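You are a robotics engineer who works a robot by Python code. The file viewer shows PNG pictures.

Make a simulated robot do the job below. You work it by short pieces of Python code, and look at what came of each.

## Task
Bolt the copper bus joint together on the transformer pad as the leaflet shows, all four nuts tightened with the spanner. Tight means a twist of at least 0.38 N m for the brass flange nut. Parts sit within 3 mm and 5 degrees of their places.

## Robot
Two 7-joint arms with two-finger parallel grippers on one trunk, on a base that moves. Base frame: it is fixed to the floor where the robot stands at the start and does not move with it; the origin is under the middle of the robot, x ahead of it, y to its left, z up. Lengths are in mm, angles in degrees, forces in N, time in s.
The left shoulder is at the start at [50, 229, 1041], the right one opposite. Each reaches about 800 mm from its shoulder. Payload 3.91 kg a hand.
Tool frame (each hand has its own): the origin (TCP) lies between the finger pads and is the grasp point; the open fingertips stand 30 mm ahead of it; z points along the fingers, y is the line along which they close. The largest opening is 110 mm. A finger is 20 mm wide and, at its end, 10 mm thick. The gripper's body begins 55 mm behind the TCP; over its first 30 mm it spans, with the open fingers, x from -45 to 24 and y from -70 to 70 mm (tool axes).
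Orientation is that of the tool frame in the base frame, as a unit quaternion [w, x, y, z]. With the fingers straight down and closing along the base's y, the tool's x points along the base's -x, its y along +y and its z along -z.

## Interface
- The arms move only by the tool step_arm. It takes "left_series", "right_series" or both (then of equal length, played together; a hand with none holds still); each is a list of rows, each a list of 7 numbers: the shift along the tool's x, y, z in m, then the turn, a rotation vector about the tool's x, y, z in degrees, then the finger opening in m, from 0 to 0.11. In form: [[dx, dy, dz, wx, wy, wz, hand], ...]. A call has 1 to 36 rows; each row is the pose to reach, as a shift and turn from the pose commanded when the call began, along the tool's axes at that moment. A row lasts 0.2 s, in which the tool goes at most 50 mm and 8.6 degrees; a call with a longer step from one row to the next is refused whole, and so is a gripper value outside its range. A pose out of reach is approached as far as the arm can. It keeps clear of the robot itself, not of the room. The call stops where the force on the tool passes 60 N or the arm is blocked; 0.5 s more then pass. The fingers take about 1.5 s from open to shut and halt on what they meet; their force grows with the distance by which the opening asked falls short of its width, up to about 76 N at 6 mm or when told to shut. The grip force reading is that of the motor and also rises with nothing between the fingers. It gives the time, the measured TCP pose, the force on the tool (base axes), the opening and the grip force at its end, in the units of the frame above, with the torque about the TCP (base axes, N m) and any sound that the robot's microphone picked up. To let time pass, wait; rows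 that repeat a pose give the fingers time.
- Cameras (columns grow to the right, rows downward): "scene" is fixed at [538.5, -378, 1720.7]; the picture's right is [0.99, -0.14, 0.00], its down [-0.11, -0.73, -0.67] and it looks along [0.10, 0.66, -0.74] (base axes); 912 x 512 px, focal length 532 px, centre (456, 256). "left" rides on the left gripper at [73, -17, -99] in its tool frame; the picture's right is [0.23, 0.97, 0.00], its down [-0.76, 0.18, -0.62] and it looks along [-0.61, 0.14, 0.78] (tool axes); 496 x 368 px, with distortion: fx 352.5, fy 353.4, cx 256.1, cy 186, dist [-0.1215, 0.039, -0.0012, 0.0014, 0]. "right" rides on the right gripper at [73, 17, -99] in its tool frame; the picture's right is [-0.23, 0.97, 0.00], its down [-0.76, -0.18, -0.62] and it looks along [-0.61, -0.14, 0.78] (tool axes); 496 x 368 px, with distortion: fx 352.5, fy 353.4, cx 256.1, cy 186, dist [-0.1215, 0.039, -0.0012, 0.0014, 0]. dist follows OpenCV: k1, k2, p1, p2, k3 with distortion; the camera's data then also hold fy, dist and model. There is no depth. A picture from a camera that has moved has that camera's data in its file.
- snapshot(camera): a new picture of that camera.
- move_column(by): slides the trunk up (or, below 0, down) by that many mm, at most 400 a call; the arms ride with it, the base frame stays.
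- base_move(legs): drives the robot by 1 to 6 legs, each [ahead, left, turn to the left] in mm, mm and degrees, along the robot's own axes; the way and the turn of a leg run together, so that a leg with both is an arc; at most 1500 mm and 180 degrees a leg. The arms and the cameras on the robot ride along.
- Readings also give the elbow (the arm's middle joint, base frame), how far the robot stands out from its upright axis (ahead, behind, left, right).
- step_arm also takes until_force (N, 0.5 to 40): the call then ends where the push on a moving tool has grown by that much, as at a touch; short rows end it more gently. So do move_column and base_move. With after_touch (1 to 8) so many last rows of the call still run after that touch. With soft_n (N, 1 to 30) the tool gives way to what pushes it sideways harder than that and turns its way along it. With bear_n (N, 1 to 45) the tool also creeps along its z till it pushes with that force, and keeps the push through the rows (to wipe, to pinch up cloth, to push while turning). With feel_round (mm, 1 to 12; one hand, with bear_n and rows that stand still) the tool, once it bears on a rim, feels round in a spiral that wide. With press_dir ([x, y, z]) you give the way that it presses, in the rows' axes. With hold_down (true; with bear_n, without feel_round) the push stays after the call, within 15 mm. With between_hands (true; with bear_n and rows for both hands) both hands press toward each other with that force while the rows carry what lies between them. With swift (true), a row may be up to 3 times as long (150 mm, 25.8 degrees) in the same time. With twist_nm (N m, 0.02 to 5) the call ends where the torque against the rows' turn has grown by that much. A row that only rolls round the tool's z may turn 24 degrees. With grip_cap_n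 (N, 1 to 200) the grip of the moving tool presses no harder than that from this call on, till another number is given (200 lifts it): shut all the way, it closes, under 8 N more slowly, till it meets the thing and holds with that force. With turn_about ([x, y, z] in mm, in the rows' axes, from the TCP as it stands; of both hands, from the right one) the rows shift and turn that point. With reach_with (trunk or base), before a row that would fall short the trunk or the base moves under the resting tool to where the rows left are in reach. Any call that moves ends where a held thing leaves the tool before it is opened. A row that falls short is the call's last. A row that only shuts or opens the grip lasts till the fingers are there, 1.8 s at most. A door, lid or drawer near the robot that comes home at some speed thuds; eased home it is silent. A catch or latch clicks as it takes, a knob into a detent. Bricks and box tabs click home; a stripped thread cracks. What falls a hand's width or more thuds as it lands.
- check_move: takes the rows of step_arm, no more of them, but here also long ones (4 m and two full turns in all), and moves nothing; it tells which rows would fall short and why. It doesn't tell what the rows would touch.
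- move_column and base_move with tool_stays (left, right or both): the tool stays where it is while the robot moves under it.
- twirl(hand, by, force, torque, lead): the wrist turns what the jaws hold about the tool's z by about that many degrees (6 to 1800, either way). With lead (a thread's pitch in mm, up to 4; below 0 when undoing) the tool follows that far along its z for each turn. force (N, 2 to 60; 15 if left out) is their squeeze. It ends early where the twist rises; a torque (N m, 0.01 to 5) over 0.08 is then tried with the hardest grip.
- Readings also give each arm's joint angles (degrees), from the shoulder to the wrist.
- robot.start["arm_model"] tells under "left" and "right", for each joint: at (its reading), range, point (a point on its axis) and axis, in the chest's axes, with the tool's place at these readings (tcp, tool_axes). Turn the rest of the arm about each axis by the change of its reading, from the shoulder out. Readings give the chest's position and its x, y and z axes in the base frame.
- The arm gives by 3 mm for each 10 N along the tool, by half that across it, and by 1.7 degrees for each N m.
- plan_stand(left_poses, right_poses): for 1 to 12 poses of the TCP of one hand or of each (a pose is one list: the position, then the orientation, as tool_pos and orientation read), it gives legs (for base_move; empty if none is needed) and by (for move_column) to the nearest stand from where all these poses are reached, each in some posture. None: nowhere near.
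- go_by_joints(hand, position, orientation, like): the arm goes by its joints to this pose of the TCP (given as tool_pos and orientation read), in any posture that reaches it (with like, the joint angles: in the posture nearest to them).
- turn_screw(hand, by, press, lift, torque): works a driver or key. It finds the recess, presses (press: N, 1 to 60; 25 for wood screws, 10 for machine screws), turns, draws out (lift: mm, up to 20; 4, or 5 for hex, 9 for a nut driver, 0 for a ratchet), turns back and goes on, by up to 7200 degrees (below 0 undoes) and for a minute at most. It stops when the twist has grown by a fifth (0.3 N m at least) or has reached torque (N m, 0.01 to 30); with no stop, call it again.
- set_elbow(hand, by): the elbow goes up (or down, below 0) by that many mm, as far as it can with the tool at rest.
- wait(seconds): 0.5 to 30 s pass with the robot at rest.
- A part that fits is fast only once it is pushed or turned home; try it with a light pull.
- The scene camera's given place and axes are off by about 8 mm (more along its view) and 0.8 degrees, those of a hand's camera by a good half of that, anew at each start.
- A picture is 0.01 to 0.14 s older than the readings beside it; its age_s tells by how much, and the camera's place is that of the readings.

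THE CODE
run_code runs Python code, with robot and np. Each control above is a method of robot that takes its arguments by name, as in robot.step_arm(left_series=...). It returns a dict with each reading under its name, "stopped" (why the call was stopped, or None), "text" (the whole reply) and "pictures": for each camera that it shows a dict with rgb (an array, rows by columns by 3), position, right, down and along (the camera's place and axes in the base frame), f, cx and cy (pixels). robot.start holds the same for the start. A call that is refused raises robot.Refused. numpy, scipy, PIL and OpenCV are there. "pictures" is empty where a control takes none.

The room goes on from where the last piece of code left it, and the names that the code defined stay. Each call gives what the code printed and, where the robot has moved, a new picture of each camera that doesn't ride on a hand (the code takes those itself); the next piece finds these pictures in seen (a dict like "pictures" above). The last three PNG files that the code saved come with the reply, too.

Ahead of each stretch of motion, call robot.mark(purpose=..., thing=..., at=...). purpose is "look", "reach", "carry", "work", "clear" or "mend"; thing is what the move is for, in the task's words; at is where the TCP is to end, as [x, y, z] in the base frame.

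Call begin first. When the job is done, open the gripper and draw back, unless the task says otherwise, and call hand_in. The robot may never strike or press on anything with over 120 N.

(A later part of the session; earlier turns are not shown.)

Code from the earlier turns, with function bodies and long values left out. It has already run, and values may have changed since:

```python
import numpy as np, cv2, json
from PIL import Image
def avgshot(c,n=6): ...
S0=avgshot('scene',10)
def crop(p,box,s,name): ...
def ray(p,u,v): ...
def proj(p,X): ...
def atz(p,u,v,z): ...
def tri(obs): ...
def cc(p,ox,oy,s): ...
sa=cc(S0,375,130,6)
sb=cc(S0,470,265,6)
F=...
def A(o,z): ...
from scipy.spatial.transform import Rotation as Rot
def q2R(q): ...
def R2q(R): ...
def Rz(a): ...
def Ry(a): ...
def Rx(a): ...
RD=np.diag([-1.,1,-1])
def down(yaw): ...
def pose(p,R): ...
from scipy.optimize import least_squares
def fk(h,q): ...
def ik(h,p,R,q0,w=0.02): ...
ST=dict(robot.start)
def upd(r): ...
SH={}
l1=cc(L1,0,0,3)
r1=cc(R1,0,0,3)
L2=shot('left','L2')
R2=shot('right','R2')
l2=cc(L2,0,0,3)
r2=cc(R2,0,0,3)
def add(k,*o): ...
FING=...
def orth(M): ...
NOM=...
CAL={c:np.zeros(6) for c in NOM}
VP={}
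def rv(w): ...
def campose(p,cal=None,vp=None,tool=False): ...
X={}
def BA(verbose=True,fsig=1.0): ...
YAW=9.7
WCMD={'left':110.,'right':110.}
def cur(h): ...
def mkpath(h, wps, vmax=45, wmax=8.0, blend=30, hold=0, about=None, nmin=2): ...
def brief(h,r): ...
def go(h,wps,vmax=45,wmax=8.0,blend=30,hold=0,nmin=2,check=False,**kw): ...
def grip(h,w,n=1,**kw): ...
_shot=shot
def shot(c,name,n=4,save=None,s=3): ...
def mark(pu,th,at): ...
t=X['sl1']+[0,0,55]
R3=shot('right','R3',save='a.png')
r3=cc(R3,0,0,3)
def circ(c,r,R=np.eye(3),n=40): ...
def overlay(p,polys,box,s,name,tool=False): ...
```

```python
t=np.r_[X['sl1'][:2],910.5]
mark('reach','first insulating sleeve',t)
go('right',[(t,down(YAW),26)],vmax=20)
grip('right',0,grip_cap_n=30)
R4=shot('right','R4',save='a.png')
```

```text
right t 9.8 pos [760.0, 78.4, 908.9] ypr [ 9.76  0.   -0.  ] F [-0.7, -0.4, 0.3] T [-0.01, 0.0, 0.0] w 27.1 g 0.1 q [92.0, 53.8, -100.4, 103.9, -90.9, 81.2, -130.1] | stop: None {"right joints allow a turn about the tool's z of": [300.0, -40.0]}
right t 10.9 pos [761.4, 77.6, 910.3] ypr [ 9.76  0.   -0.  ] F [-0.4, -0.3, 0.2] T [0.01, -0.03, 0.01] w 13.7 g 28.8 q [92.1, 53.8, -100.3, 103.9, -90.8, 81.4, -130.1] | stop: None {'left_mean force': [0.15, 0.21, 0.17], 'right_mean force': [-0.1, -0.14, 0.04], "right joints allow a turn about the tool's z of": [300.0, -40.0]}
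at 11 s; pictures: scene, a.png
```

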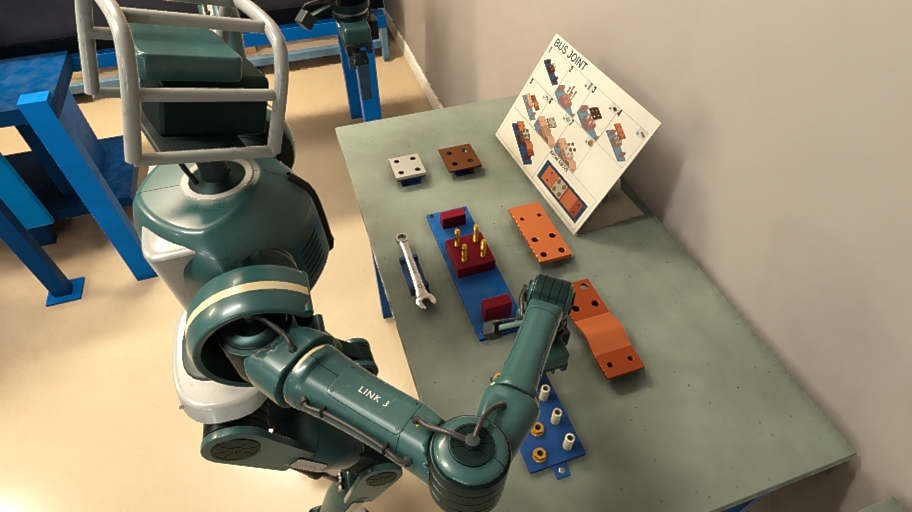

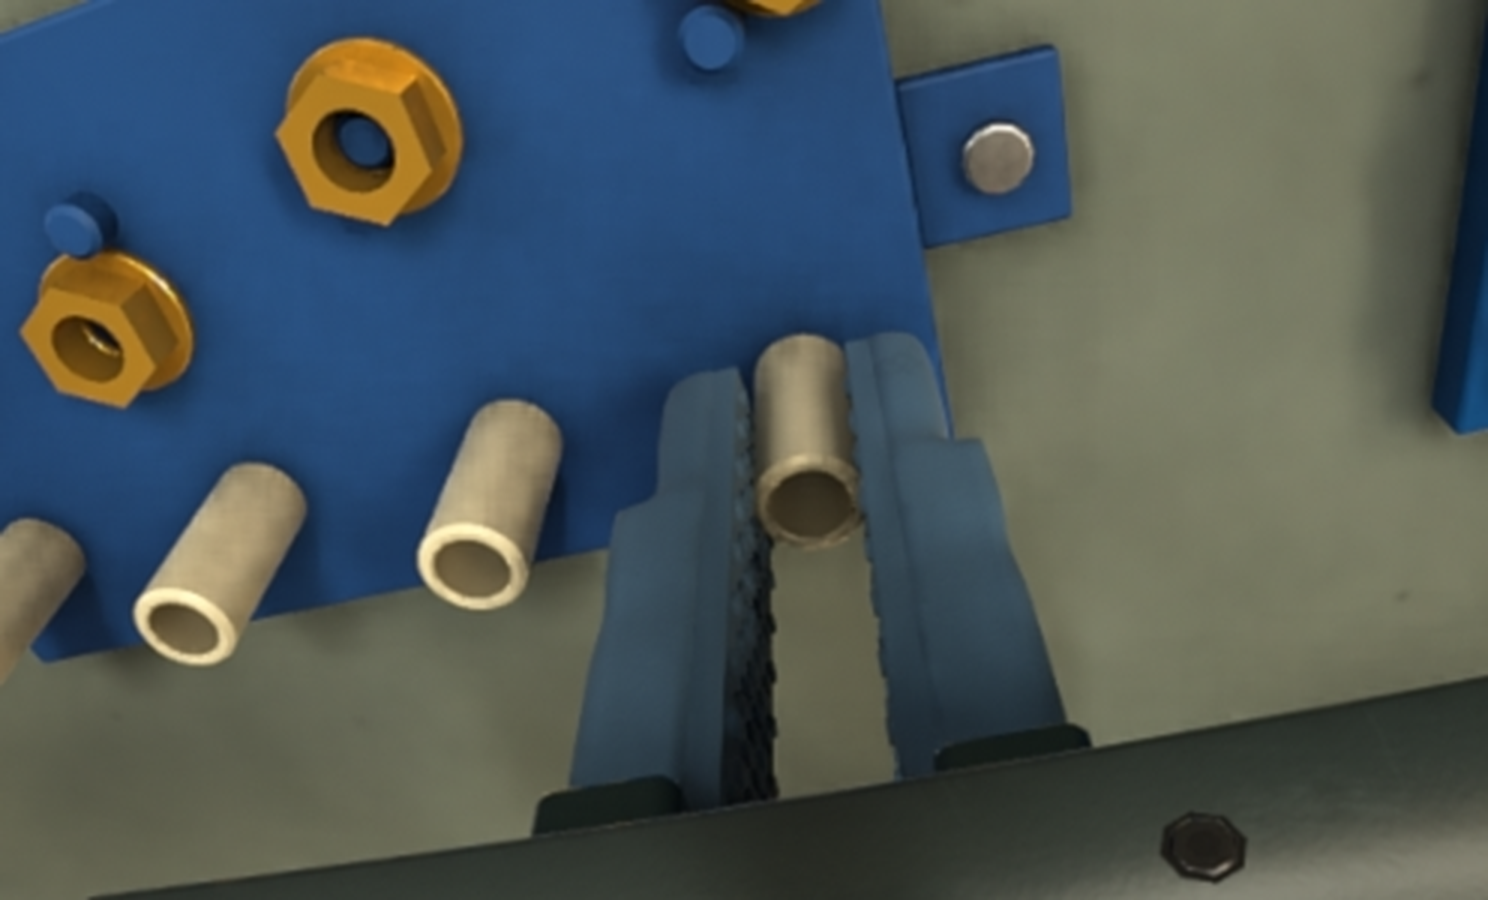

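```python
for n in ['R0','R1','R2','R3','R4','L0','L1','L2']:
    p=SH[n]; print(n,p['tp'],p['position'],p['tR'].T@(p['position']-p['tp']))
def fkw(h):
    Cx=np.array(ST['chest axes']).T; return np.array(ST['chest position'])+Cx@fk(h,ST[h+'_joint angles'])[0]
print(fkw('right'),ST['chest position'],ST['left_tool_pos'],fkw('left'),robot.snapshot(camera='left')['pictures']['left']['position'])
r4=cc(R4,0,0,3); R4['sig']=0.4
add('sl2',r4(473,566));add('sl3',r4(186,626));add('nut2',r4(354,151));add('nut3',r4(88,348));add('tb1',r4(998,160))
FING['right']+=[((1,-1),r4(738,368)),((1,1),r4(844,343))]
def inhand(o,axis=1,val=0):
    oo,d=ray(campose(o[0],tool=True),o[1],o[2]); return oo+d*(val-oo[axis])/d[axis]
BA(False)
for k in ['sl1','sl2','sl3','sl4','stNL','stFL','stNR','stFR','nut2','nut3']: print(k,X[k])
print(inhand(r4(810,502),2,10.5))
c=inhand(r4(810,502),2,10.5)
overlay(R4,[circ(c,7.25),circ(c,5.25),circ(c+[0,0,32],7.25)],(220,90,320,200),9,'a.png',tool=True)
```

```text
R0 [ 347.9   53.6 1185.7] [ 274.7   69.9 1283.5] [ 73.2   16.5  -97.77]
R1 [ 476.4  247.9 1184.9] [ 402.3  253.  1282.8] [ 72.32  17.74 -97.75]
R2 [ 604.1  363.4 1184.6] [ 529.7  366.8 1283.2] [ 72.78  15.81 -98.6 ]
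R3 [761.2  78.3 955.5] [ 686.3   82.1 1051.8] [ 73.17  16.44 -96.3 ]
R4 [761.4  77.6 910.3] [ 685.1   82.6 1007.9] [ 74.35  17.86 -97.6 ]
L0 [ 289.8  299.4 1207.9] [ 214.9  281.4 1306.2] [ 74.9 -18.  -98.3]
L1 [ 377.1  480.  1208.8] [ 306.3  448.7 1306.5] [ 75.12 -18.7  -97.7 ]
L2 [ 505.8  594.3 1207.9] [ 437.1  565.1 1306.6] [ 72.42 -17.3  -98.84]
[760.04  78.38 909.88] [269.5, 251.4, 1141.6] [505.5, 593.7, 1208.2] [ 505.06  594.69 1208.8 ] [ 436.   564.  1307.2]
S0 rms 0.16 [('scrFL', array([-0.9,  0.5]))] 
L0 rms 0.13 [] [ 0.27 -0.01  0.14 -0.   -0.07 -0.01]
R0 rms 0.15 [] [ 0.01 -0.18 -0.26 -0.02  0.03 -0.02]
R1 rms 0.14 [] [ 0.17  0.29  0.31  0.09 -0.05 -0.01]
R2 rms 0.2 [('blkNL', array([-0.3, -0.8]))] [-0.19  0.01  0.13  0.02 -0.01 -0.06]
R3 rms 0.2 [] [ 0.16 -0.42 -0.04 -0.05  0.    0.04]
L1 rms 0.1 [] [-0.05 -0.08  0.02 -0.01  0.01  0.  ]
L2 rms 0.12 [] [-0.02  0.14 -0.28  0.01  0.05  0.02]
R4 rms 0.18 [] [-0.39  0.26 -0.05 -0.02  0.01  0.04]
r [ 0.8 -0.7] r [ 0.1 -0.4] r [0.5 0.6] r [-0.1 -0.6] r [-0.1 -0.4] r [0.  0.7] r [-0.7  0.3] r [-0.3 -0. ] r [-0.2  0.6] l [-0.1 -0.2] l [-0.4  0.5] l [ 0.5 -0.4] l [ 0.2 -0.1] 
{'left': array([ 0.18,  1.91, -0.  , -0.34,  0.44, -0.36]), 'right': array([ 3.91, -4.03,  1.43, -0.55, -0.11,  0.55]), 'scene': array([ 4.17, -6.47,  4.08,  0.18,  0.66, -0.12])} [ 9.5  55.51 29.96]
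sd [0.5  0.39 0.95 0.1  0.09 0.08 0.51 0.26 0.97 0.08 0.07 0.08 2.46 1.81
 3.01 0.14 0.14 0.1  0.15 0.23 0.67]
sl1 [761.42  77.93 899.51]
sl2 [769.15  32.59 899.9 ]
sl3 [777.49 -12.8  899.66]
sl4 [785.44 -58.06 899.66]
stNL [670.35 391.36 942.6 ]
stFL [711.55 398.18 942.88]
stNR [678.23 345.8  942.35]
stFR [719.69 352.8  942.66]
nut2 [720.29  23.64 876.99]
nut3 [743.43 -23.81 877.3 ]
[-0.83 -0.16 10.5 ]
at 11 s; pictures: a.png
```

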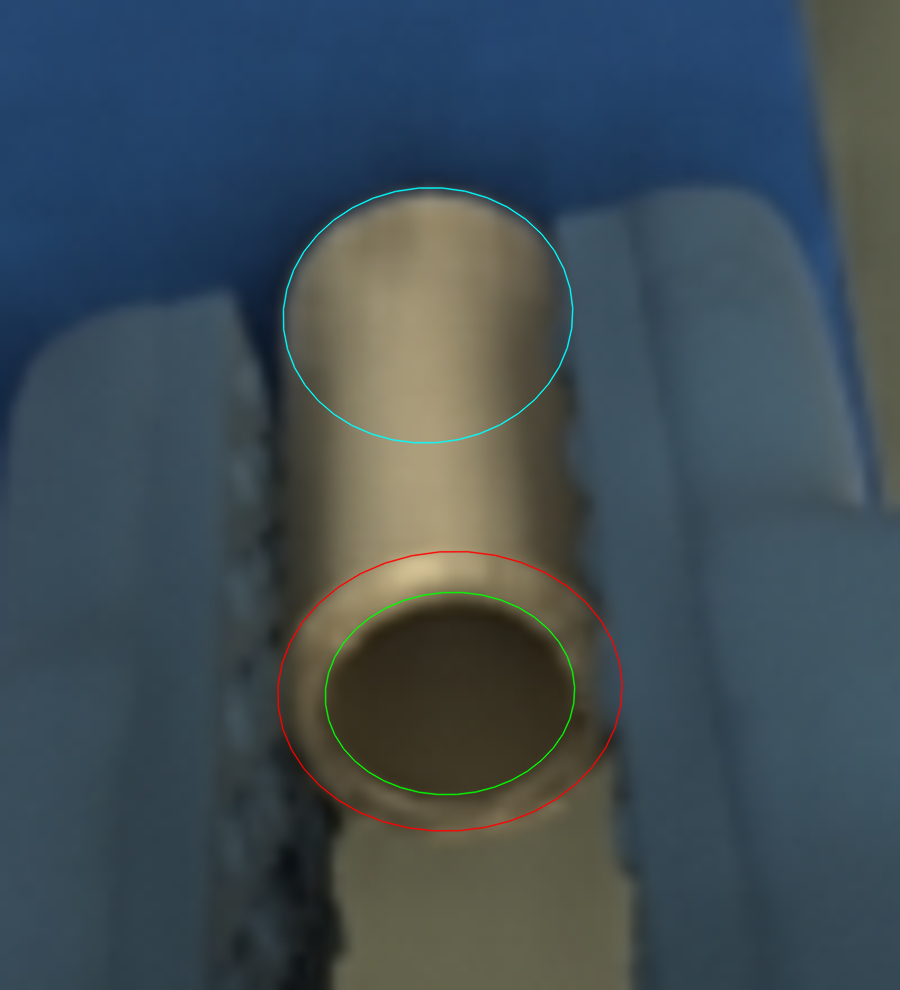

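```python
COFF={'left':np.array([73.3,-17.1,-98.6]),'right':np.array([73.3,17.1,-98.6])}
for n,p in SH.items():
    if p['cam']!='scene': p['tp']=(p['tp']+p['position']-p['tR']@COFF[p['cam']])/2
EST={'right':(R4['tp'].copy(),down(YAW+.03)),'left':(L2['tp'].copy(),down(9.66))}
def cur(h): return EST[h][0].copy(),EST[h][1].copy()
def meas(h): return np.array(ST[h+'_tool_pos'],float), q2R(ST[h+'_orientation'])
def fuse(h,row=None,K=.35):
    pm,Rm=meas(h)
    if row is None: EST[h]=(pm,Rm); return
    p,R=EST[h]; p=p+R@np.array(row[:3])*1000; R=R@rv(row[3:6])
    if np.linalg.norm(pm-p)>3: print('  jump',pm-p); K=1
    dw=Rot.from_matrix(Rm@R.T).as_rotvec(degrees=True)
    EST[h]=(p+K*(pm-p),rv(dw*(K if np.linalg.norm(dw)<.5 else 1))@R)
def go(h,wps,vmax=45,wmax=8.0,blend=30,hold=0,nmin=2,check=False,**kw):
    rows=mkpath(h,wps,vmax,wmax,blend,hold,nmin=nmin)
    if check:
        print(len(rows),robot.check_move(**{h+'_series':rows})['text']); return
    r=upd(robot.step_arm(**{h+'_series':rows},**kw)); WCMD[h]=rows[-1][6]*1000; brief(h,r)
    fuse(h,None if (r['stopped'] or 'bear_n' in kw or 'soft_n' in kw) else rows[-1]); return r
def grip(h,w,n=1,**kw):
    row=[0,0,0,0,0,0,w/1000]
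    r=upd(robot.step_arm(**{h+'_series':[row]*n},**kw)); WCMD[h]=w; brief(h,r)
    fuse(h,None if (r['stopped'] or 'bear_n' in kw or 'soft_n' in kw) else row); return r
def brief(h,r):
    R=q2R(ST[h+'_orientation']); e=Rot.from_matrix(R@RD.T).as_euler('ZYX',degrees=True)
    extra={k:v for k,v in r.items() if k not in robot.start and 'joints allow' not in k and not k.startswith('left' if h=='right' else 'right')}
    print(h,'t',r.get('t'),'pos',r[h+'_tool_pos'],'ypr',e,'F',r[h+'_force'],'T',r[h+'_ft_torque'],'w',r[h+'_width'],'g',r[h+'_finger_force'],'q',np.round(r[h+'_joint angles']).astype(int).tolist(),'| stop:',r['stopped'],extra)
def shot(c,name,n=4,save=None,s=3):
    p=_shot(c,name,n); p['name']=name
    if c!='scene':
        pc=p['position']-p['tR']@COFF[c]; e=EST[c][0]+.35*(pc-EST[c][0]); EST[c]=(e,EST[c][1]); p['tp']=(p['tp']+pc+e)/3
    if save: crop(p,(0,0,p['rgb'].shape[1],p['rgb'].shape[0] if c=='scene' else 300),s,save)
    return p
p0,_=cur('right'); R=down(YAW); foot=np.array([-0.9,0,42.5])
t=X['stFL']+[0,0,9]-R@foot
mark('carry','first insulating sleeve',t)
go('right',[(np.r_[p0[:2],965],R,None),(p0+(t-p0)*[.55,.55,0]+[0,0,1012-p0[2]],R,None),(t+[0,0,16],R,None),(t,R,None)],blend=25)
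R5=shot('right','R5',save='a.png')
```

```text
right t 13.5 pos [711.5, 397.1, 992.5] ypr [9.76 0.   0.  ] F [-0.3, -0.2, -0.6] T [-0.03, 0.0, -0.02] w 13.7 g 28.6 q [99, 1, -94, 75, -80, 88, -106] | stop: None {}
at 14 s; pictures: scene, a.png
```

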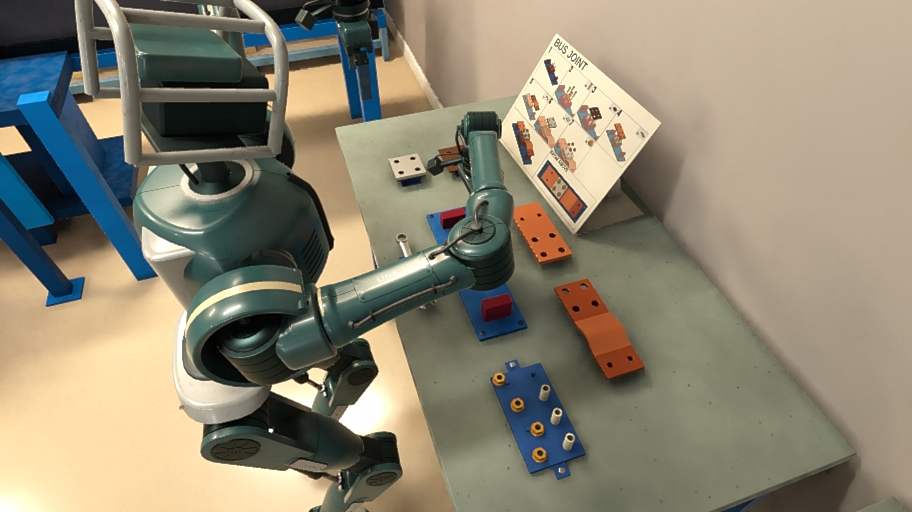

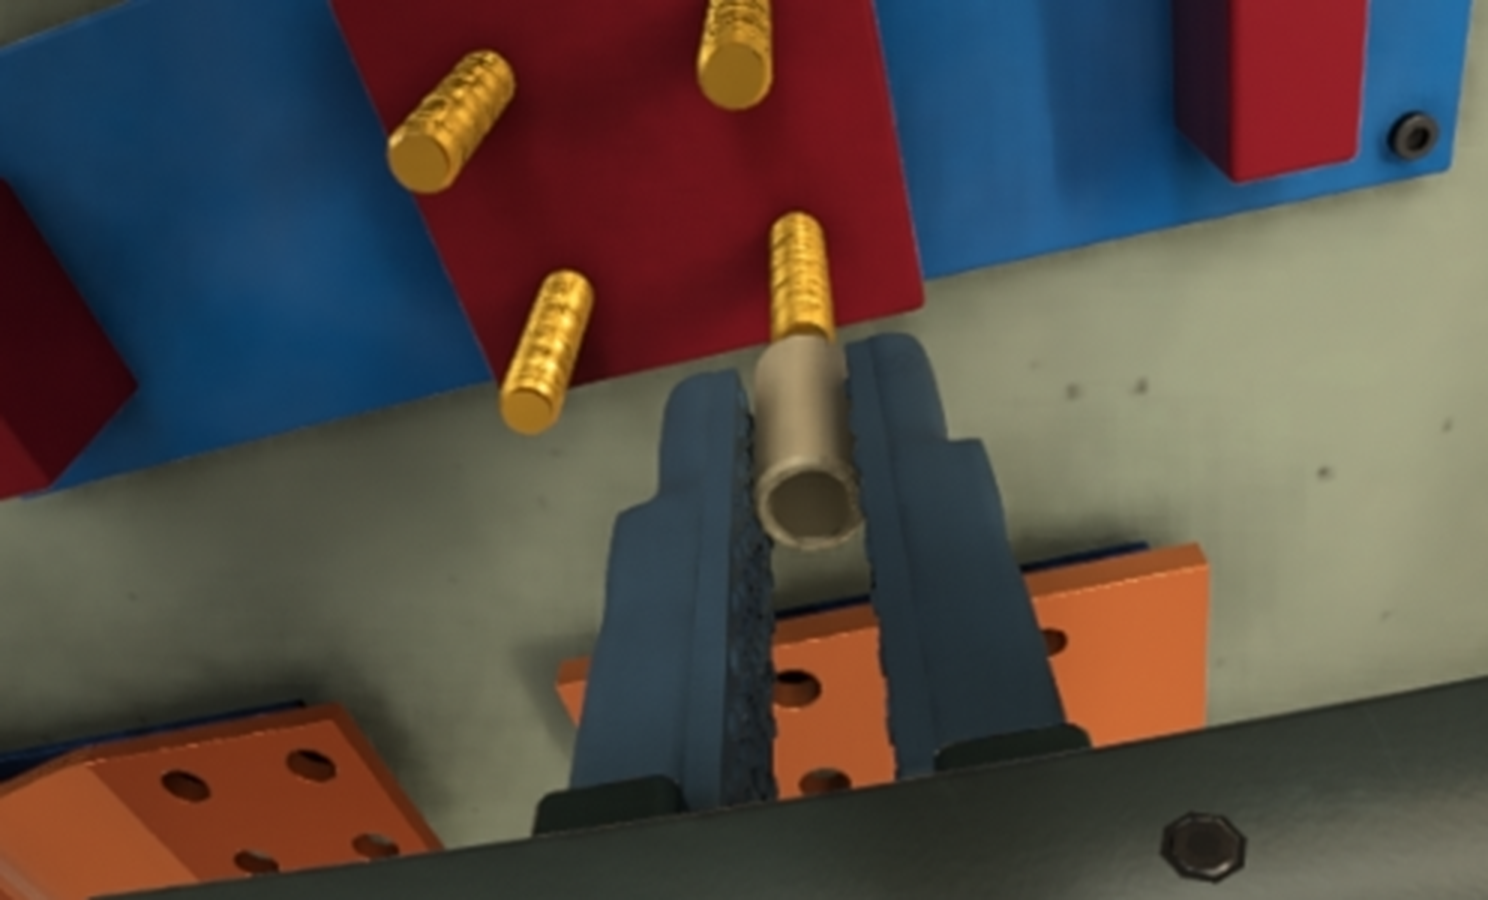

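```python
r5=cc(R5,0,0,3); R5['sig']=0.4
add('stNL',r5(735,74));add('stNR',r5(420,162));add('stFR',r5(528,410));add('scrFL',r5(1416,135))
add('lkNL',r5(311,766));add('lkNR',r5(185,786));add('lkFL',r5(375,846));add('barNL',r5(793,688))
add('blkFL',r5(925,306),r2(947,336),sa(636,614))
BA(False)
for k in ['stNL','stFL','stNR','stFR','blkFL','blkNL','blkNR']: print(k,X[k])
def vpose(p):
    vp=VP.get(p['name'],np.zeros(6)); return p['tp']+vp[:3], rv(vp[3:])@p['tR']
tp,tR=vpose(R5); print(tp,EST['right'][0])
FLp=X['stNL']+X['stFR']-X['stNR']; print(FLp,tR.T@(FLp-tp),tR.T@(X['stFL']-tp), inhand(r4(810,502),2,10.5))
overlay(R5,[c for k in [X['stNL'],X['stNR'],X['stFR'],FLp] for c in (circ(k,4.2),circ(k-[0,0,45.5],5))],(110,0,320,160),7,'a.png')
```

```text
S0 rms 0.17 [('scrFL', array([-1. ,  0.3]))] 
L0 rms 0.14 [] [ 0.35  0.    0.1   0.   -0.07 -0.01]
R0 rms 0.15 [] [ 0.04 -0.11 -0.25 -0.02  0.02 -0.  ]
R1 rms 0.15 [] [ 0.07 -0.04  0.41  0.05 -0.05 -0.01]
R2 rms 0.2 [('blkNL', array([-0.3, -0.8]))] [-0.28  0.1   0.09  0.04 -0.   -0.04]
R3 rms 0.21 [] [-0.07 -0.23  0.25 -0.05  0.01  0.04]
L1 rms 0.11 [] [ 0.26  0.16  0.11  0.02 -0.03  0.02]
L2 rms 0.13 [] [-0.29 -0.09 -0.25 -0.02  0.1  -0.  ]
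R5 rms 0.13 [] [ 0.    0.25 -0.28  0.01  0.   -0.04]
R4 rms 0.18 [] [-0.09 -0.01 -0.16 -0.02  0.01  0.04]
r [ 0.8 -0.5] r [ 0.1 -0.2] r [0.4 0.4] r [-0.1 -0.8] r [-0.1 -0.3] r [0.1 0.8] r [-0.7  0.2] r [-0.3  0. ] r [-0.2  0.6] l [-0.2 -0.1] l [-0.4  0.6] l [ 0.5 -0.6] l [ 0.2 -0.3] 
{'left': array([ 0.29,  1.73,  0.03, -0.41,  0.48, -0.29]), 'right': array([ 3.83, -4.16,  1.3 , -0.48, -0.09,  0.64]), 'scene': array([ 4.19, -7.43,  2.59,  0.26,  0.65, -0.06])} [ 9.5  55.52 29.96]
sd [0.49 0.38 0.95 0.09 0.08 0.08 0.5  0.25 0.97 0.08 0.07 0.08 2.34 1.74
 2.9  0.14 0.13 0.09 0.15 0.23 0.67]
stNL [670.27 391.04 942.59]
stFL [711.53 397.96 942.79]
stNR [678.27 345.58 942.33]
stFR [719.72 352.67 942.36]
blkFL [729.08 422.9  895.44]
blkNL [647.52 408.24 896.52]
blkNR [661.71 321.69 897.5 ]
[711.81 397.6  992.57] [711.47 397.59 993.36]
[711.73 398.13 942.62] [-0.01  0.52 49.96] [ 0.22  0.39 49.79] [-0.84 -0.2  10.5 ]
at 14 s; pictures: a.png
```

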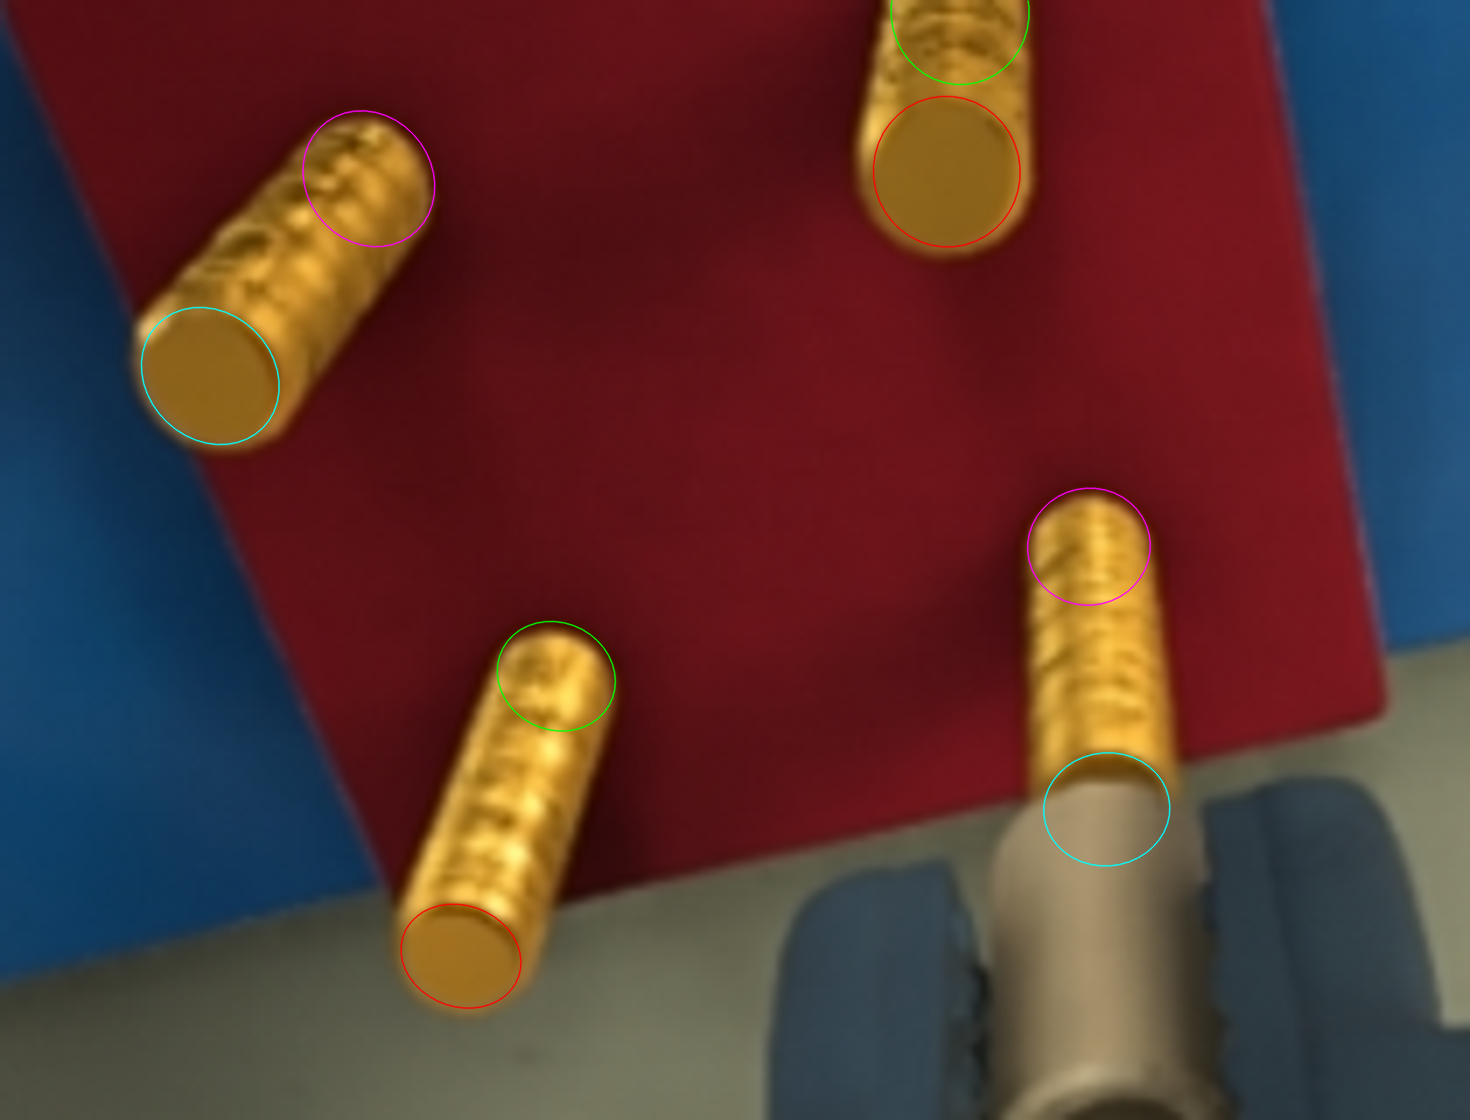

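```python
EST['right']=(tp,EST['right'][1])
def rel(h,d): 
    p,R=cur(h); return p+R@np.array(d,float)
t=rel('right',[1,.65,55]); mark('carry','first insulating sleeve',t)
r=go('right',[(rel('right',[1,.65,3]),None,None),(t,None,None)],vmax=4,blend=1,until_force=6)
print(r['text'])
R6=shot('right','R6',save='a.png')
```

```text
right t 17.0 pos [710.1, 398.5, 939.5] ypr [9.76 0.   0.  ] F [0.7, -0.8, 4.8] T [-0.04, 0.02, 0.0] w 13.7 g 29.0 q [94, 0, -98, 75, -84, 84, -106] | stop: None {}
t: 17.0
left_tool_pos: [505.4, 593.9, 1208.1]
left_orientation: [0.001, -0.084, 0.996, 0.0]
left_force: [0.3, 0.6, -0.6]
left_ft_torque: [-0.02, 0.0, -0.01]
left_width: 110.1
left_finger_force: 0.0
left_joint angles: [0.1, 122.8, 36.5, 115.7, -43.7, 102.5, -137.9]
left_elbow: [252.5, 737.0, 1318.4]
right_tool_pos: [710.1, 398.5, 939.5]
right_orientation: [0.0, -0.085, 0.996, 0.0]
right_force: [0.7, -0.8, 4.8]
right_ft_torque: [-0.04, 0.02, 0.0]
right_width: 13.7
right_finger_force: 29.0
right_joint angles: [94.0, 0.4, -97.5, 75.4, -84.2, 83.8, -105.7]
right_elbow: [661.2, 103.4, 1157.1]
right joints allow a turn about the tool's z of: [280.0, -60.0]
trunk travel left (down, up): [-361.0, 142.0]
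robot x, y, heading: [271.5, 250.0, 10.1]
stands out: [504.0, 295.0, 557.0, 295.0]
chest position: [269.4, 251.2, 1141.4]
chest axes: [[0.9858, 0.1681, 0.0001], [-0.1681, 0.9858, 0.0001], [-0.0001, -0.0001, 1.0]]
at 17 s; pictures: scene, a.png
```

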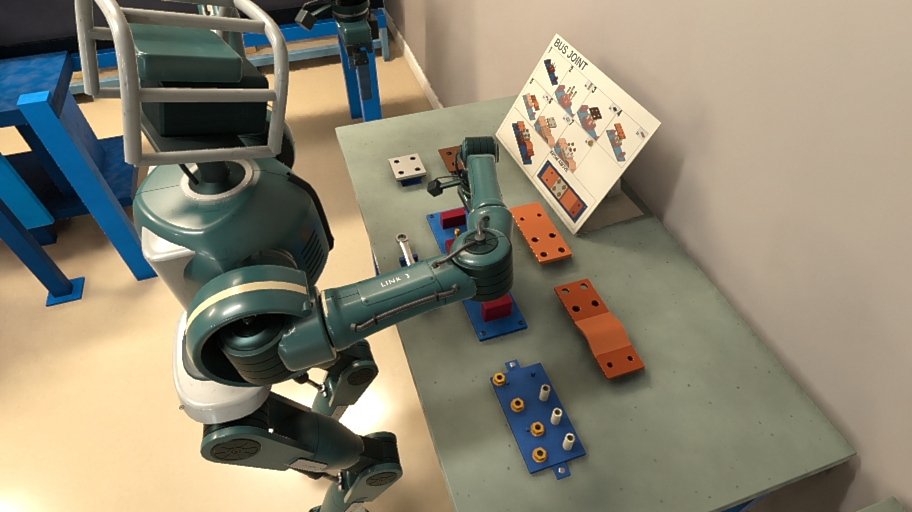

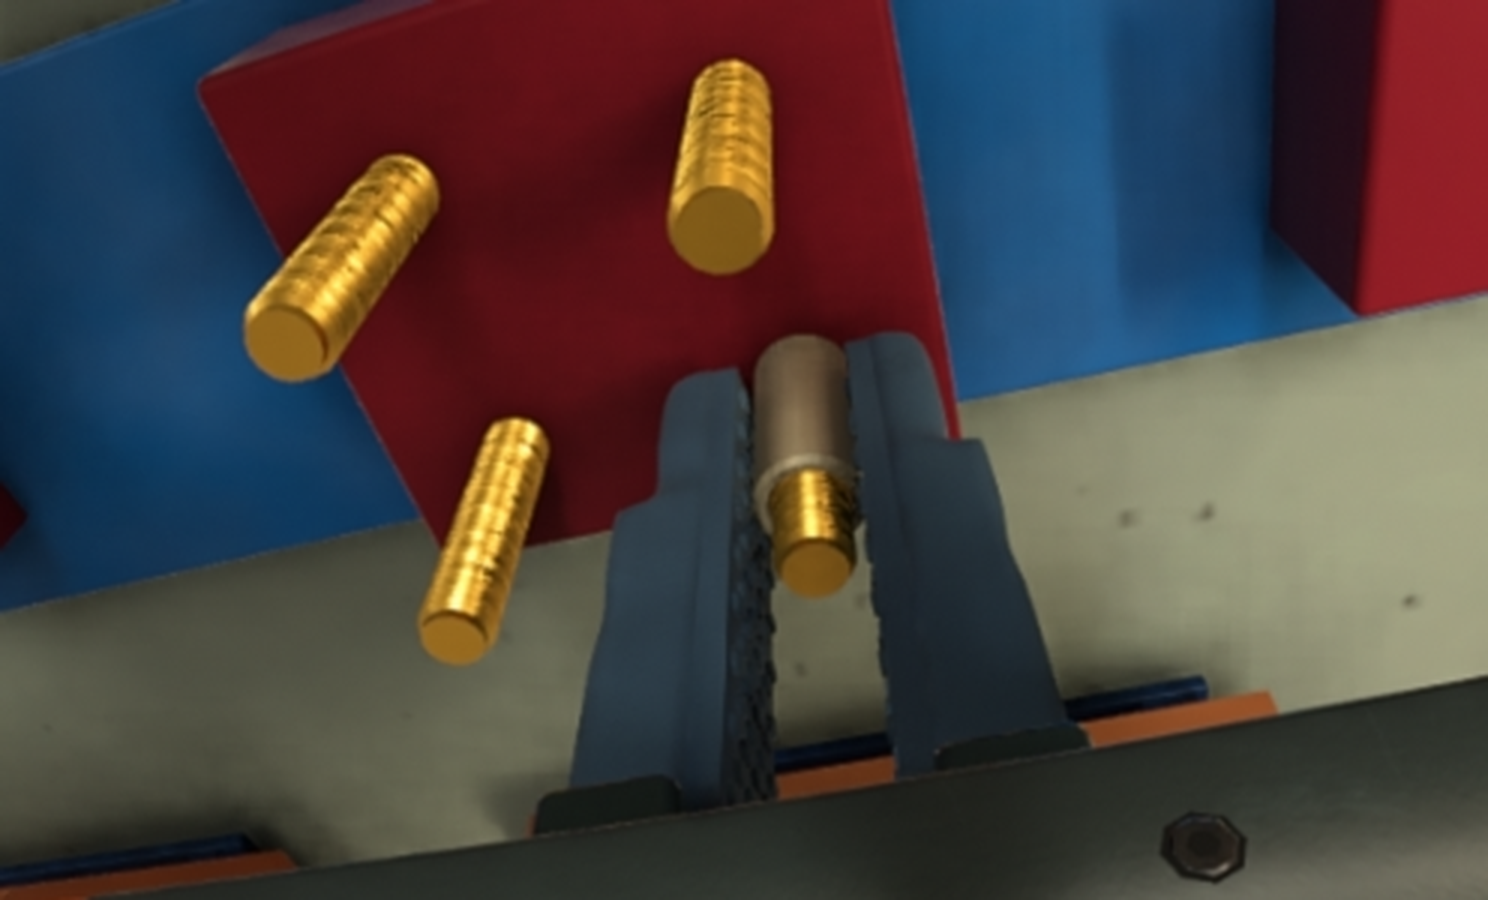

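```python
r6=cc(R6,0,0,3); R6['sig']=0.4
add('stNL',r6(720,229));add('stNR',r6(286,343));add('stFR',r6(454,638));add('stFL',r6(814,569))
BA(False)
for k in ['stNL','stFL','stNR','stFR','sl2']: print(k,X[k])
R=down(YAW)
def fetch_sleeve(k,name):
    p0,_=cur('right'); t=np.r_[X[k][:2],910]
    mark('clear',name[0],np.r_[p0[:2],1000]); grip('right',28)
    mark('reach',name[1],t)
    go('right',[(np.r_[p0[:2],1005],R,None),(np.r_[t[:2],985],R,None),(t,R,None)],blend=25)
    grip('right',0,grip_cap_n=30)
def carry_sleeve(k,name,foot):
    p0,_=cur('right'); t=X[k]+[0,0,9]-R@foot
    mark('carry',name,t)
    go('right',[(np.r_[p0[:2],965],R,None),(p0+(t-p0)*[.55,.55,0]+[0,0,1012-p0[2]],R,None),(t+[0,0,16],R,None),(t,R,None)],blend=25)
EST['right']=(EST['right'][0]-[0,0,1],EST['right'][1])
fetch_sleeve('sl2',['first insulating sleeve','second insulating sleeve'])
assert 12<ST['right_width']<15
carry_sleeve('stFR','second insulating sleeve',np.array([0,0,42.5]))
R7=shot('right','R7',save='a.png')
```

```text
S0 rms 0.17 [('scrFL', array([-1. ,  0.3]))] 
L0 rms 0.14 [] [ 0.36  0.    0.11  0.   -0.07 -0.01]
R0 rms 0.15 [] [ 0.06 -0.12 -0.22 -0.02  0.01 -0.  ]
R1 rms 0.16 [] [ 0.06 -0.05  0.44  0.05 -0.06 -0.01]
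R2 rms 0.2 [('blkNL', array([-0.3, -0.8]))] [-0.33  0.08  0.06  0.03 -0.   -0.03]
R3 rms 0.21 [] [-0.12 -0.22  0.24 -0.05  0.01  0.04]
L1 rms 0.11 [] [ 0.24  0.15  0.11  0.02 -0.03  0.02]
L2 rms 0.14 [] [-0.33 -0.11 -0.27 -0.02  0.11 -0.  ]
R5 rms 0.12 [] [-0.17  0.22 -0.29  0.01  0.   -0.03]
R4 rms 0.18 [] [-0.15 -0.   -0.18 -0.02  0.01  0.04]
R6 rms 0.09 [] [ 0.38  0.08  0.01  0.    0.01 -0.01]
r [ 0.8 -0.5] r [ 0.1 -0.2] r [0.4 0.4] r [-0.1 -0.7] r [-0.1 -0.3] r [0.  0.8] r [-0.7  0.2] r [-0.3  0. ] r [-0.2  0.6] l [-0.1 -0.1] l [-0.4  0.6] l [ 0.5 -0.5] l [ 0.2 -0.3] 
{'left': array([ 0.26,  1.75, -0.01, -0.39,  0.48, -0.3 ]), 'right': array([ 3.77, -4.16,  1.31, -0.46, -0.09,  0.63]), 'scene': array([ 4.59, -7.35,  2.63,  0.25,  0.63, -0.06])} [ 9.5  55.52 29.96]
sd [0.48 0.38 0.94 0.09 0.08 0.08 0.49 0.24 0.97 0.07 0.06 0.07 2.31 1.72
 2.89 0.14 0.12 0.09 0.15 0.23 0.67]
stNL [670.04 390.97 942.59]
stFL [711.37 397.92 942.83]
stNR [678.13 345.55 942.33]
stFR [719.58 352.66 942.39]
sl2 [768.73  32.58 899.27]
right t 18.0 pos [709.9, 398.6, 939.5] ypr [9.87 0.   0.  ] F [-0.1, 0.3, -0.5] T [-0.03, -0.01, 0.04] w 28.5 g 0.1 q [94, 0, -97, 75, -84, 84, -106] | stop: None {'right_mean force': [0.18, 0.07, 0.28]}
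right t 21.0 pos [767.0, 30.7, 907.7] ypr [9.87 0.   0.  ] F [1.3, 1.1, -0.2] T [0.01, -0.03, 0.02] w 28.5 g 0.1 q [93, 60, -101, 103, -90, 81, -138] | stop: None {}
  jump [-1.73 -1.88 -2.3 ]
right t 22.4 pos [767.1, 31.5, 909.5] ypr [9.4  0.11 0.01] F [-1.0, 1.3, -0.2] T [-0.01, -0.02, -0.03] w 13.6 g 25.8 q [93, 60, -101, 103, -90, 81, -137] | stop: None {'right_mean force': [0.1, 0.07, -0.09]}
right t 25.1 pos [719.3, 354.9, 992.6] ypr [9.4  0.11 0.01] F [-0.8, 0.2, -0.1] T [0.0, 0.03, 0.02] w 13.6 g 26.2 q [99, 8, -94, 82, -81, 88, -106] | stop: None {}
at 25 s; pictures: scene, a.png
```

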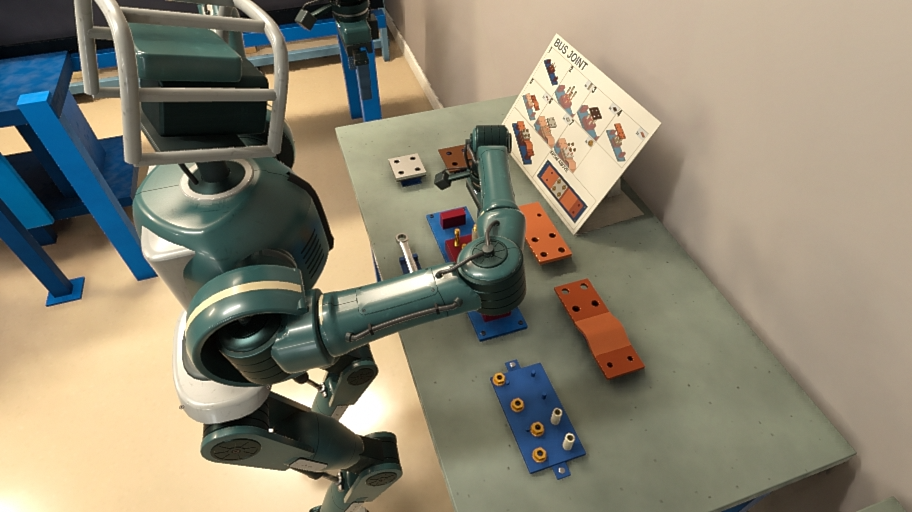

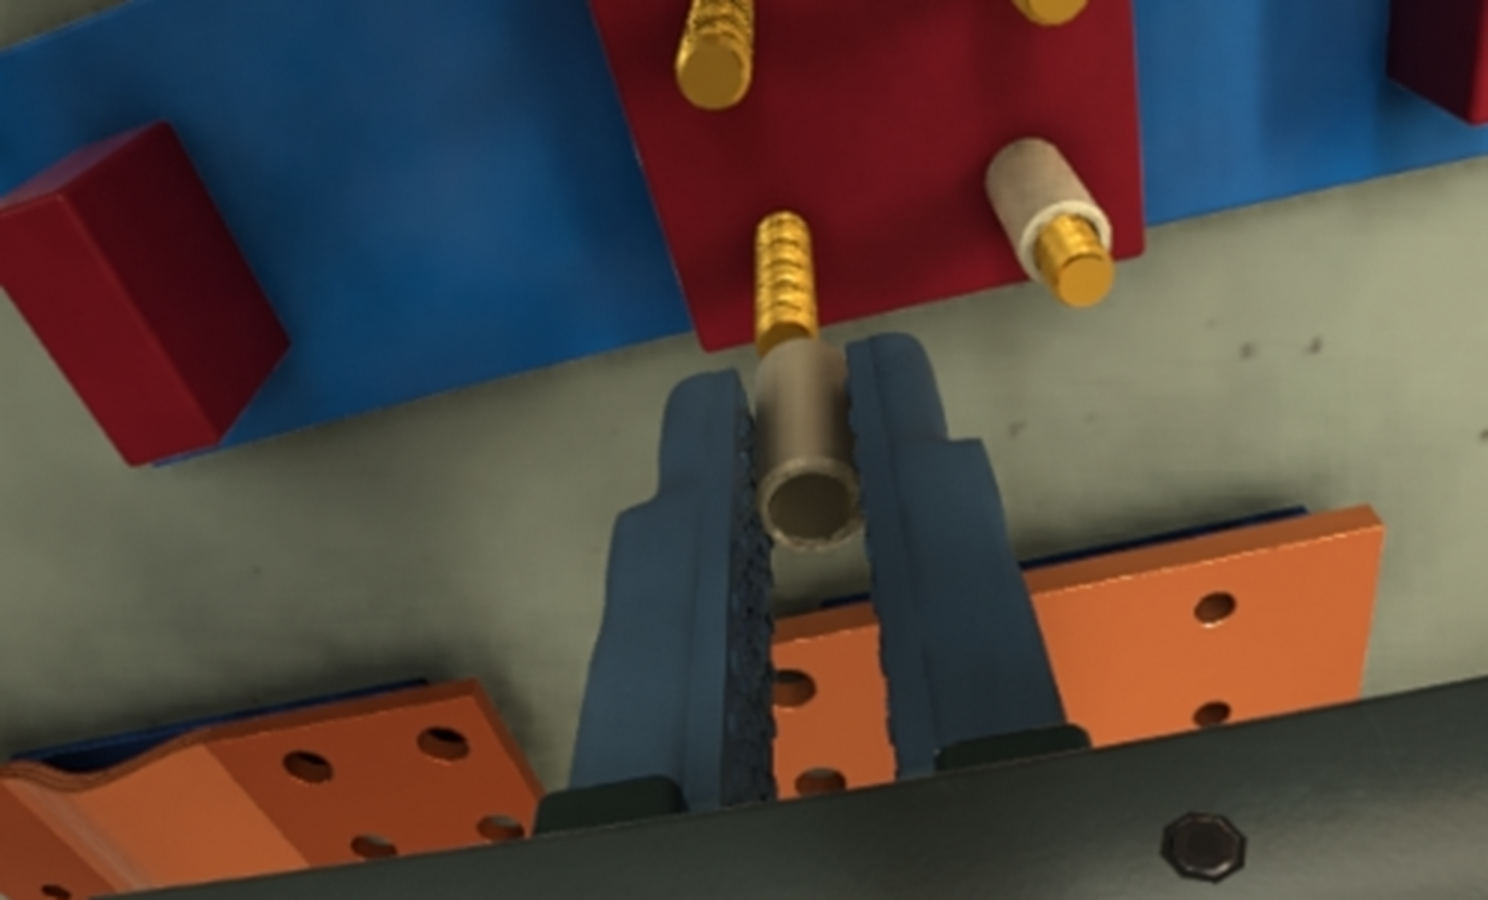

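```python
def localize(p,obs,keep=True,sp=1.0):
    p['sig']=0.4
    Pn=np.array([X[k] for k,_ in obs]); uv=np.array([o[1:] for _,o in obs])
    def f(x): return np.r_[((np.atleast_2d(proj(campose(p,vp=x),Pn))-uv)/.4).ravel(),x/[sp,sp,sp,.08,.08,.08]]
    s=least_squares(f,np.zeros(6)); VP[p['name']]=s.x
    print('loc',s.x,'res px',(s.fun[:-6]*.4).round(1))
    if keep:
        for k,o in obs: add(k,o)
    tp,tR=vpose(p); EST[p['cam']]=(tp,tR); return tp,tR
r7=cc(R7,0,0,3)
tp,tR=localize(R7,[('stNR',r7(714,73)),('stFL',r7(1084,281)),('lkNL',r7(443,743)),('lkNR',r7(308,766)),('barsN',r7(1215,608))])
print(tR.T@(X['stFR']-tp)); c=inhand(r7(810,504),2,10); print(c)
overlay(R7,[circ(c,7.25),circ(c,5.25),circ(c+[0,0,32],7.25),circ(tR.T@(X['stFR']-tp),4.2)],(220,90,320,200),9,'a.png',tool=True)
```

```text
loc [-0.11  0.42  0.59 -0.05 -0.05 -0.03] res px [ 0.2  0.3 -0.1 -0.5  0.1  0.2 -0.4 -0.  -0.   0.2]
[ 0.51 -2.   50.6 ]
[-0.79 -0.2  10.  ]
at 25 s; pictures: a.png
```

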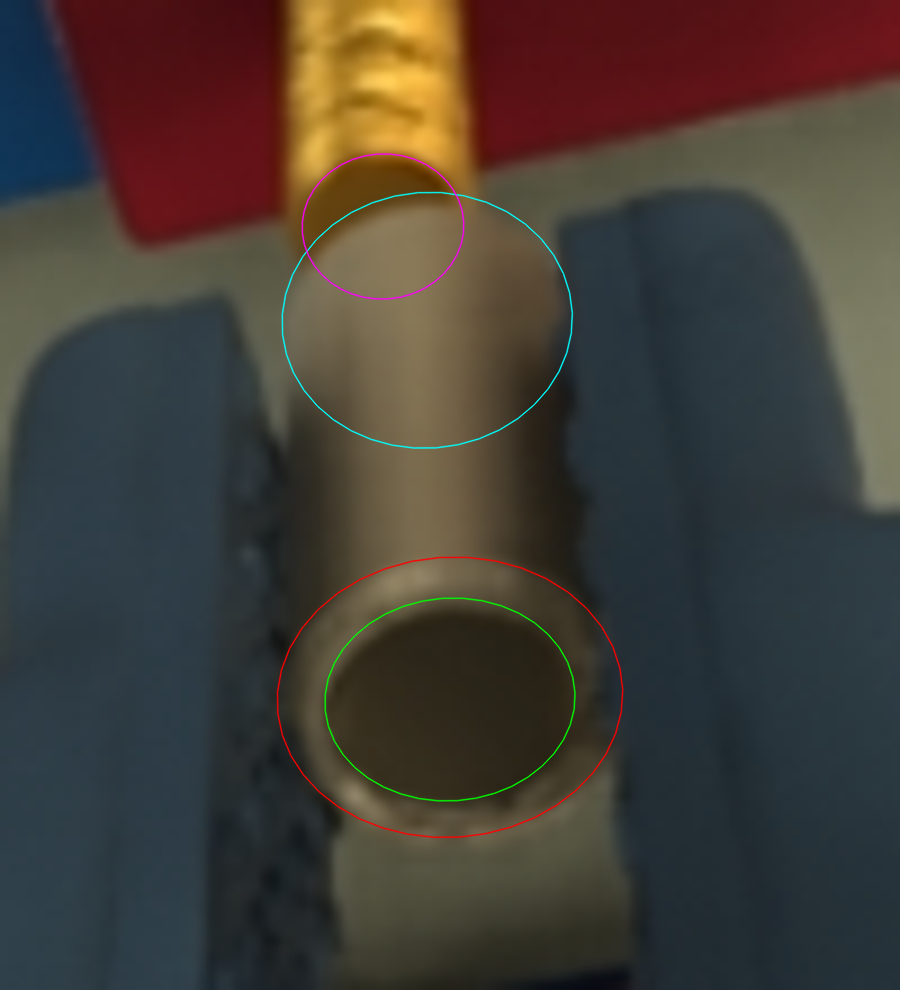

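```python
def slide(h,dx,dy,dz,name,uf=6,vmax=4):
    t=rel(h,[dx,dy,0])-[0,0,dz]; mark('carry',name,t)
    return go(h,[(rel(h,[dx,dy,0])-[0,0,3],None,None),(t,None,None)],vmax=vmax,blend=1,until_force=uf)
r=slide('right',1.2,-2.0,55.5,'second insulating sleeve')
R8=shot('right','R8',save='a.png',s=2)
```

```text
right t 26.8 pos [717.3, 351.6, 984.5] ypr [9.29 0.34 0.03] F [-2.6, 0.8, 0.2] T [0.0, 0.13, -0.02] w 13.6 g 26.2 q [98, 9, -94, 83, -81, 88, -106] | stop: stopped in row 6 (right hand): the force on the tool changed by as much as was asked; the commanded pose now lies on the row's line, as far along as the tool got {'stopped in row 6 (right hand)': "the force on the tool changed by as much as was asked; the commanded pose now lies on the row's line, as far along as the tool got"}
at 27 s; pictures: scene, a.png
```

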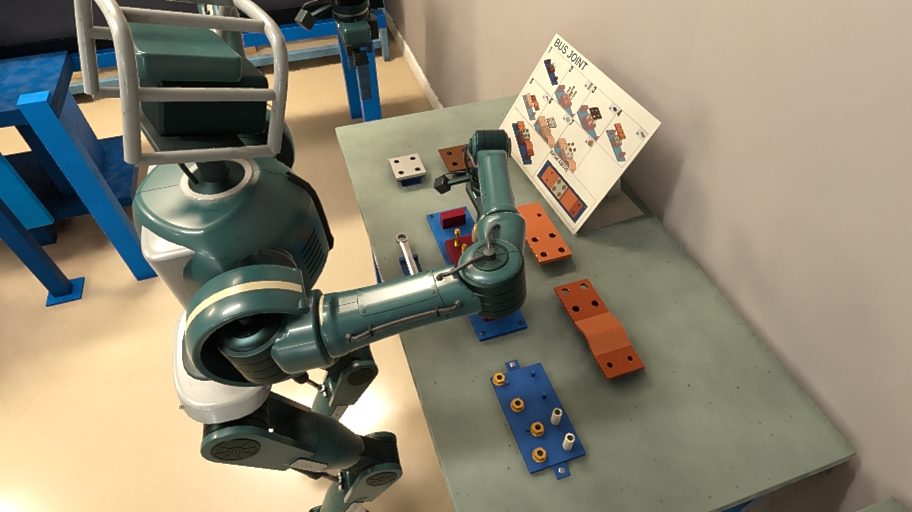

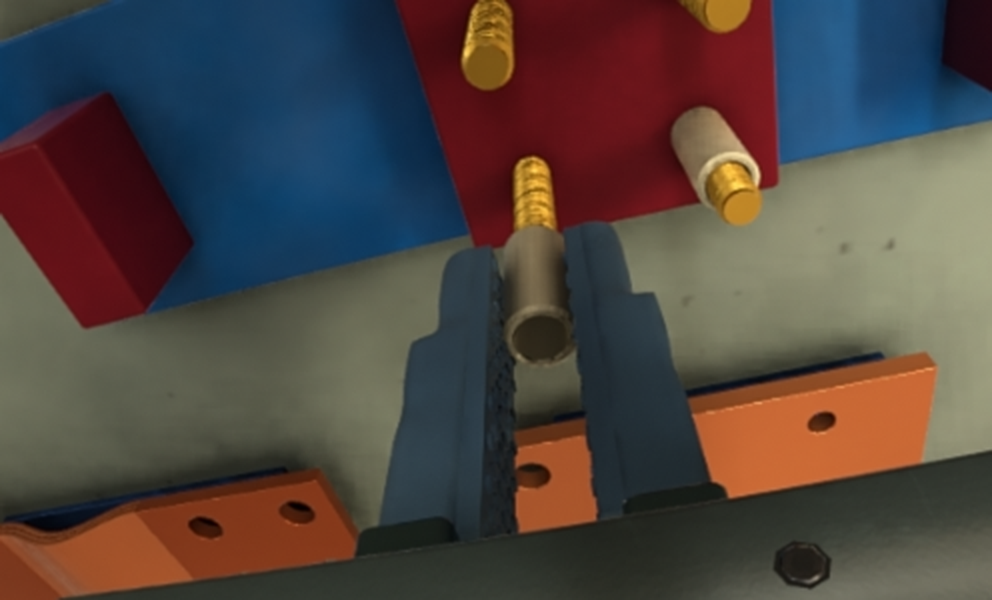

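```python
p0,_=cur('right'); t=p0+[-.6,.15,-47]
mark('carry','second insulating sleeve',t)
r=go('right',[(p0+[-.6,.15,-.5],None,None),(t,None,None)],vmax=4,blend=.3,until_force=8)
R8=shot('right','R8',save='a.png',s=2)
```

```text
right t 29.8 pos [718.8, 352.1, 942.3] ypr [9.4 0.  0. ] F [-2.7, -0.4, 7.0] T [0.02, 0.07, 0.02] w 13.6 g 26.4 q [94, 9, -97, 84, -85, 84, -106] | stop: None {}
  jump [1.43 0.28 4.68]
at 30 s; pictures: scene, a.png
```

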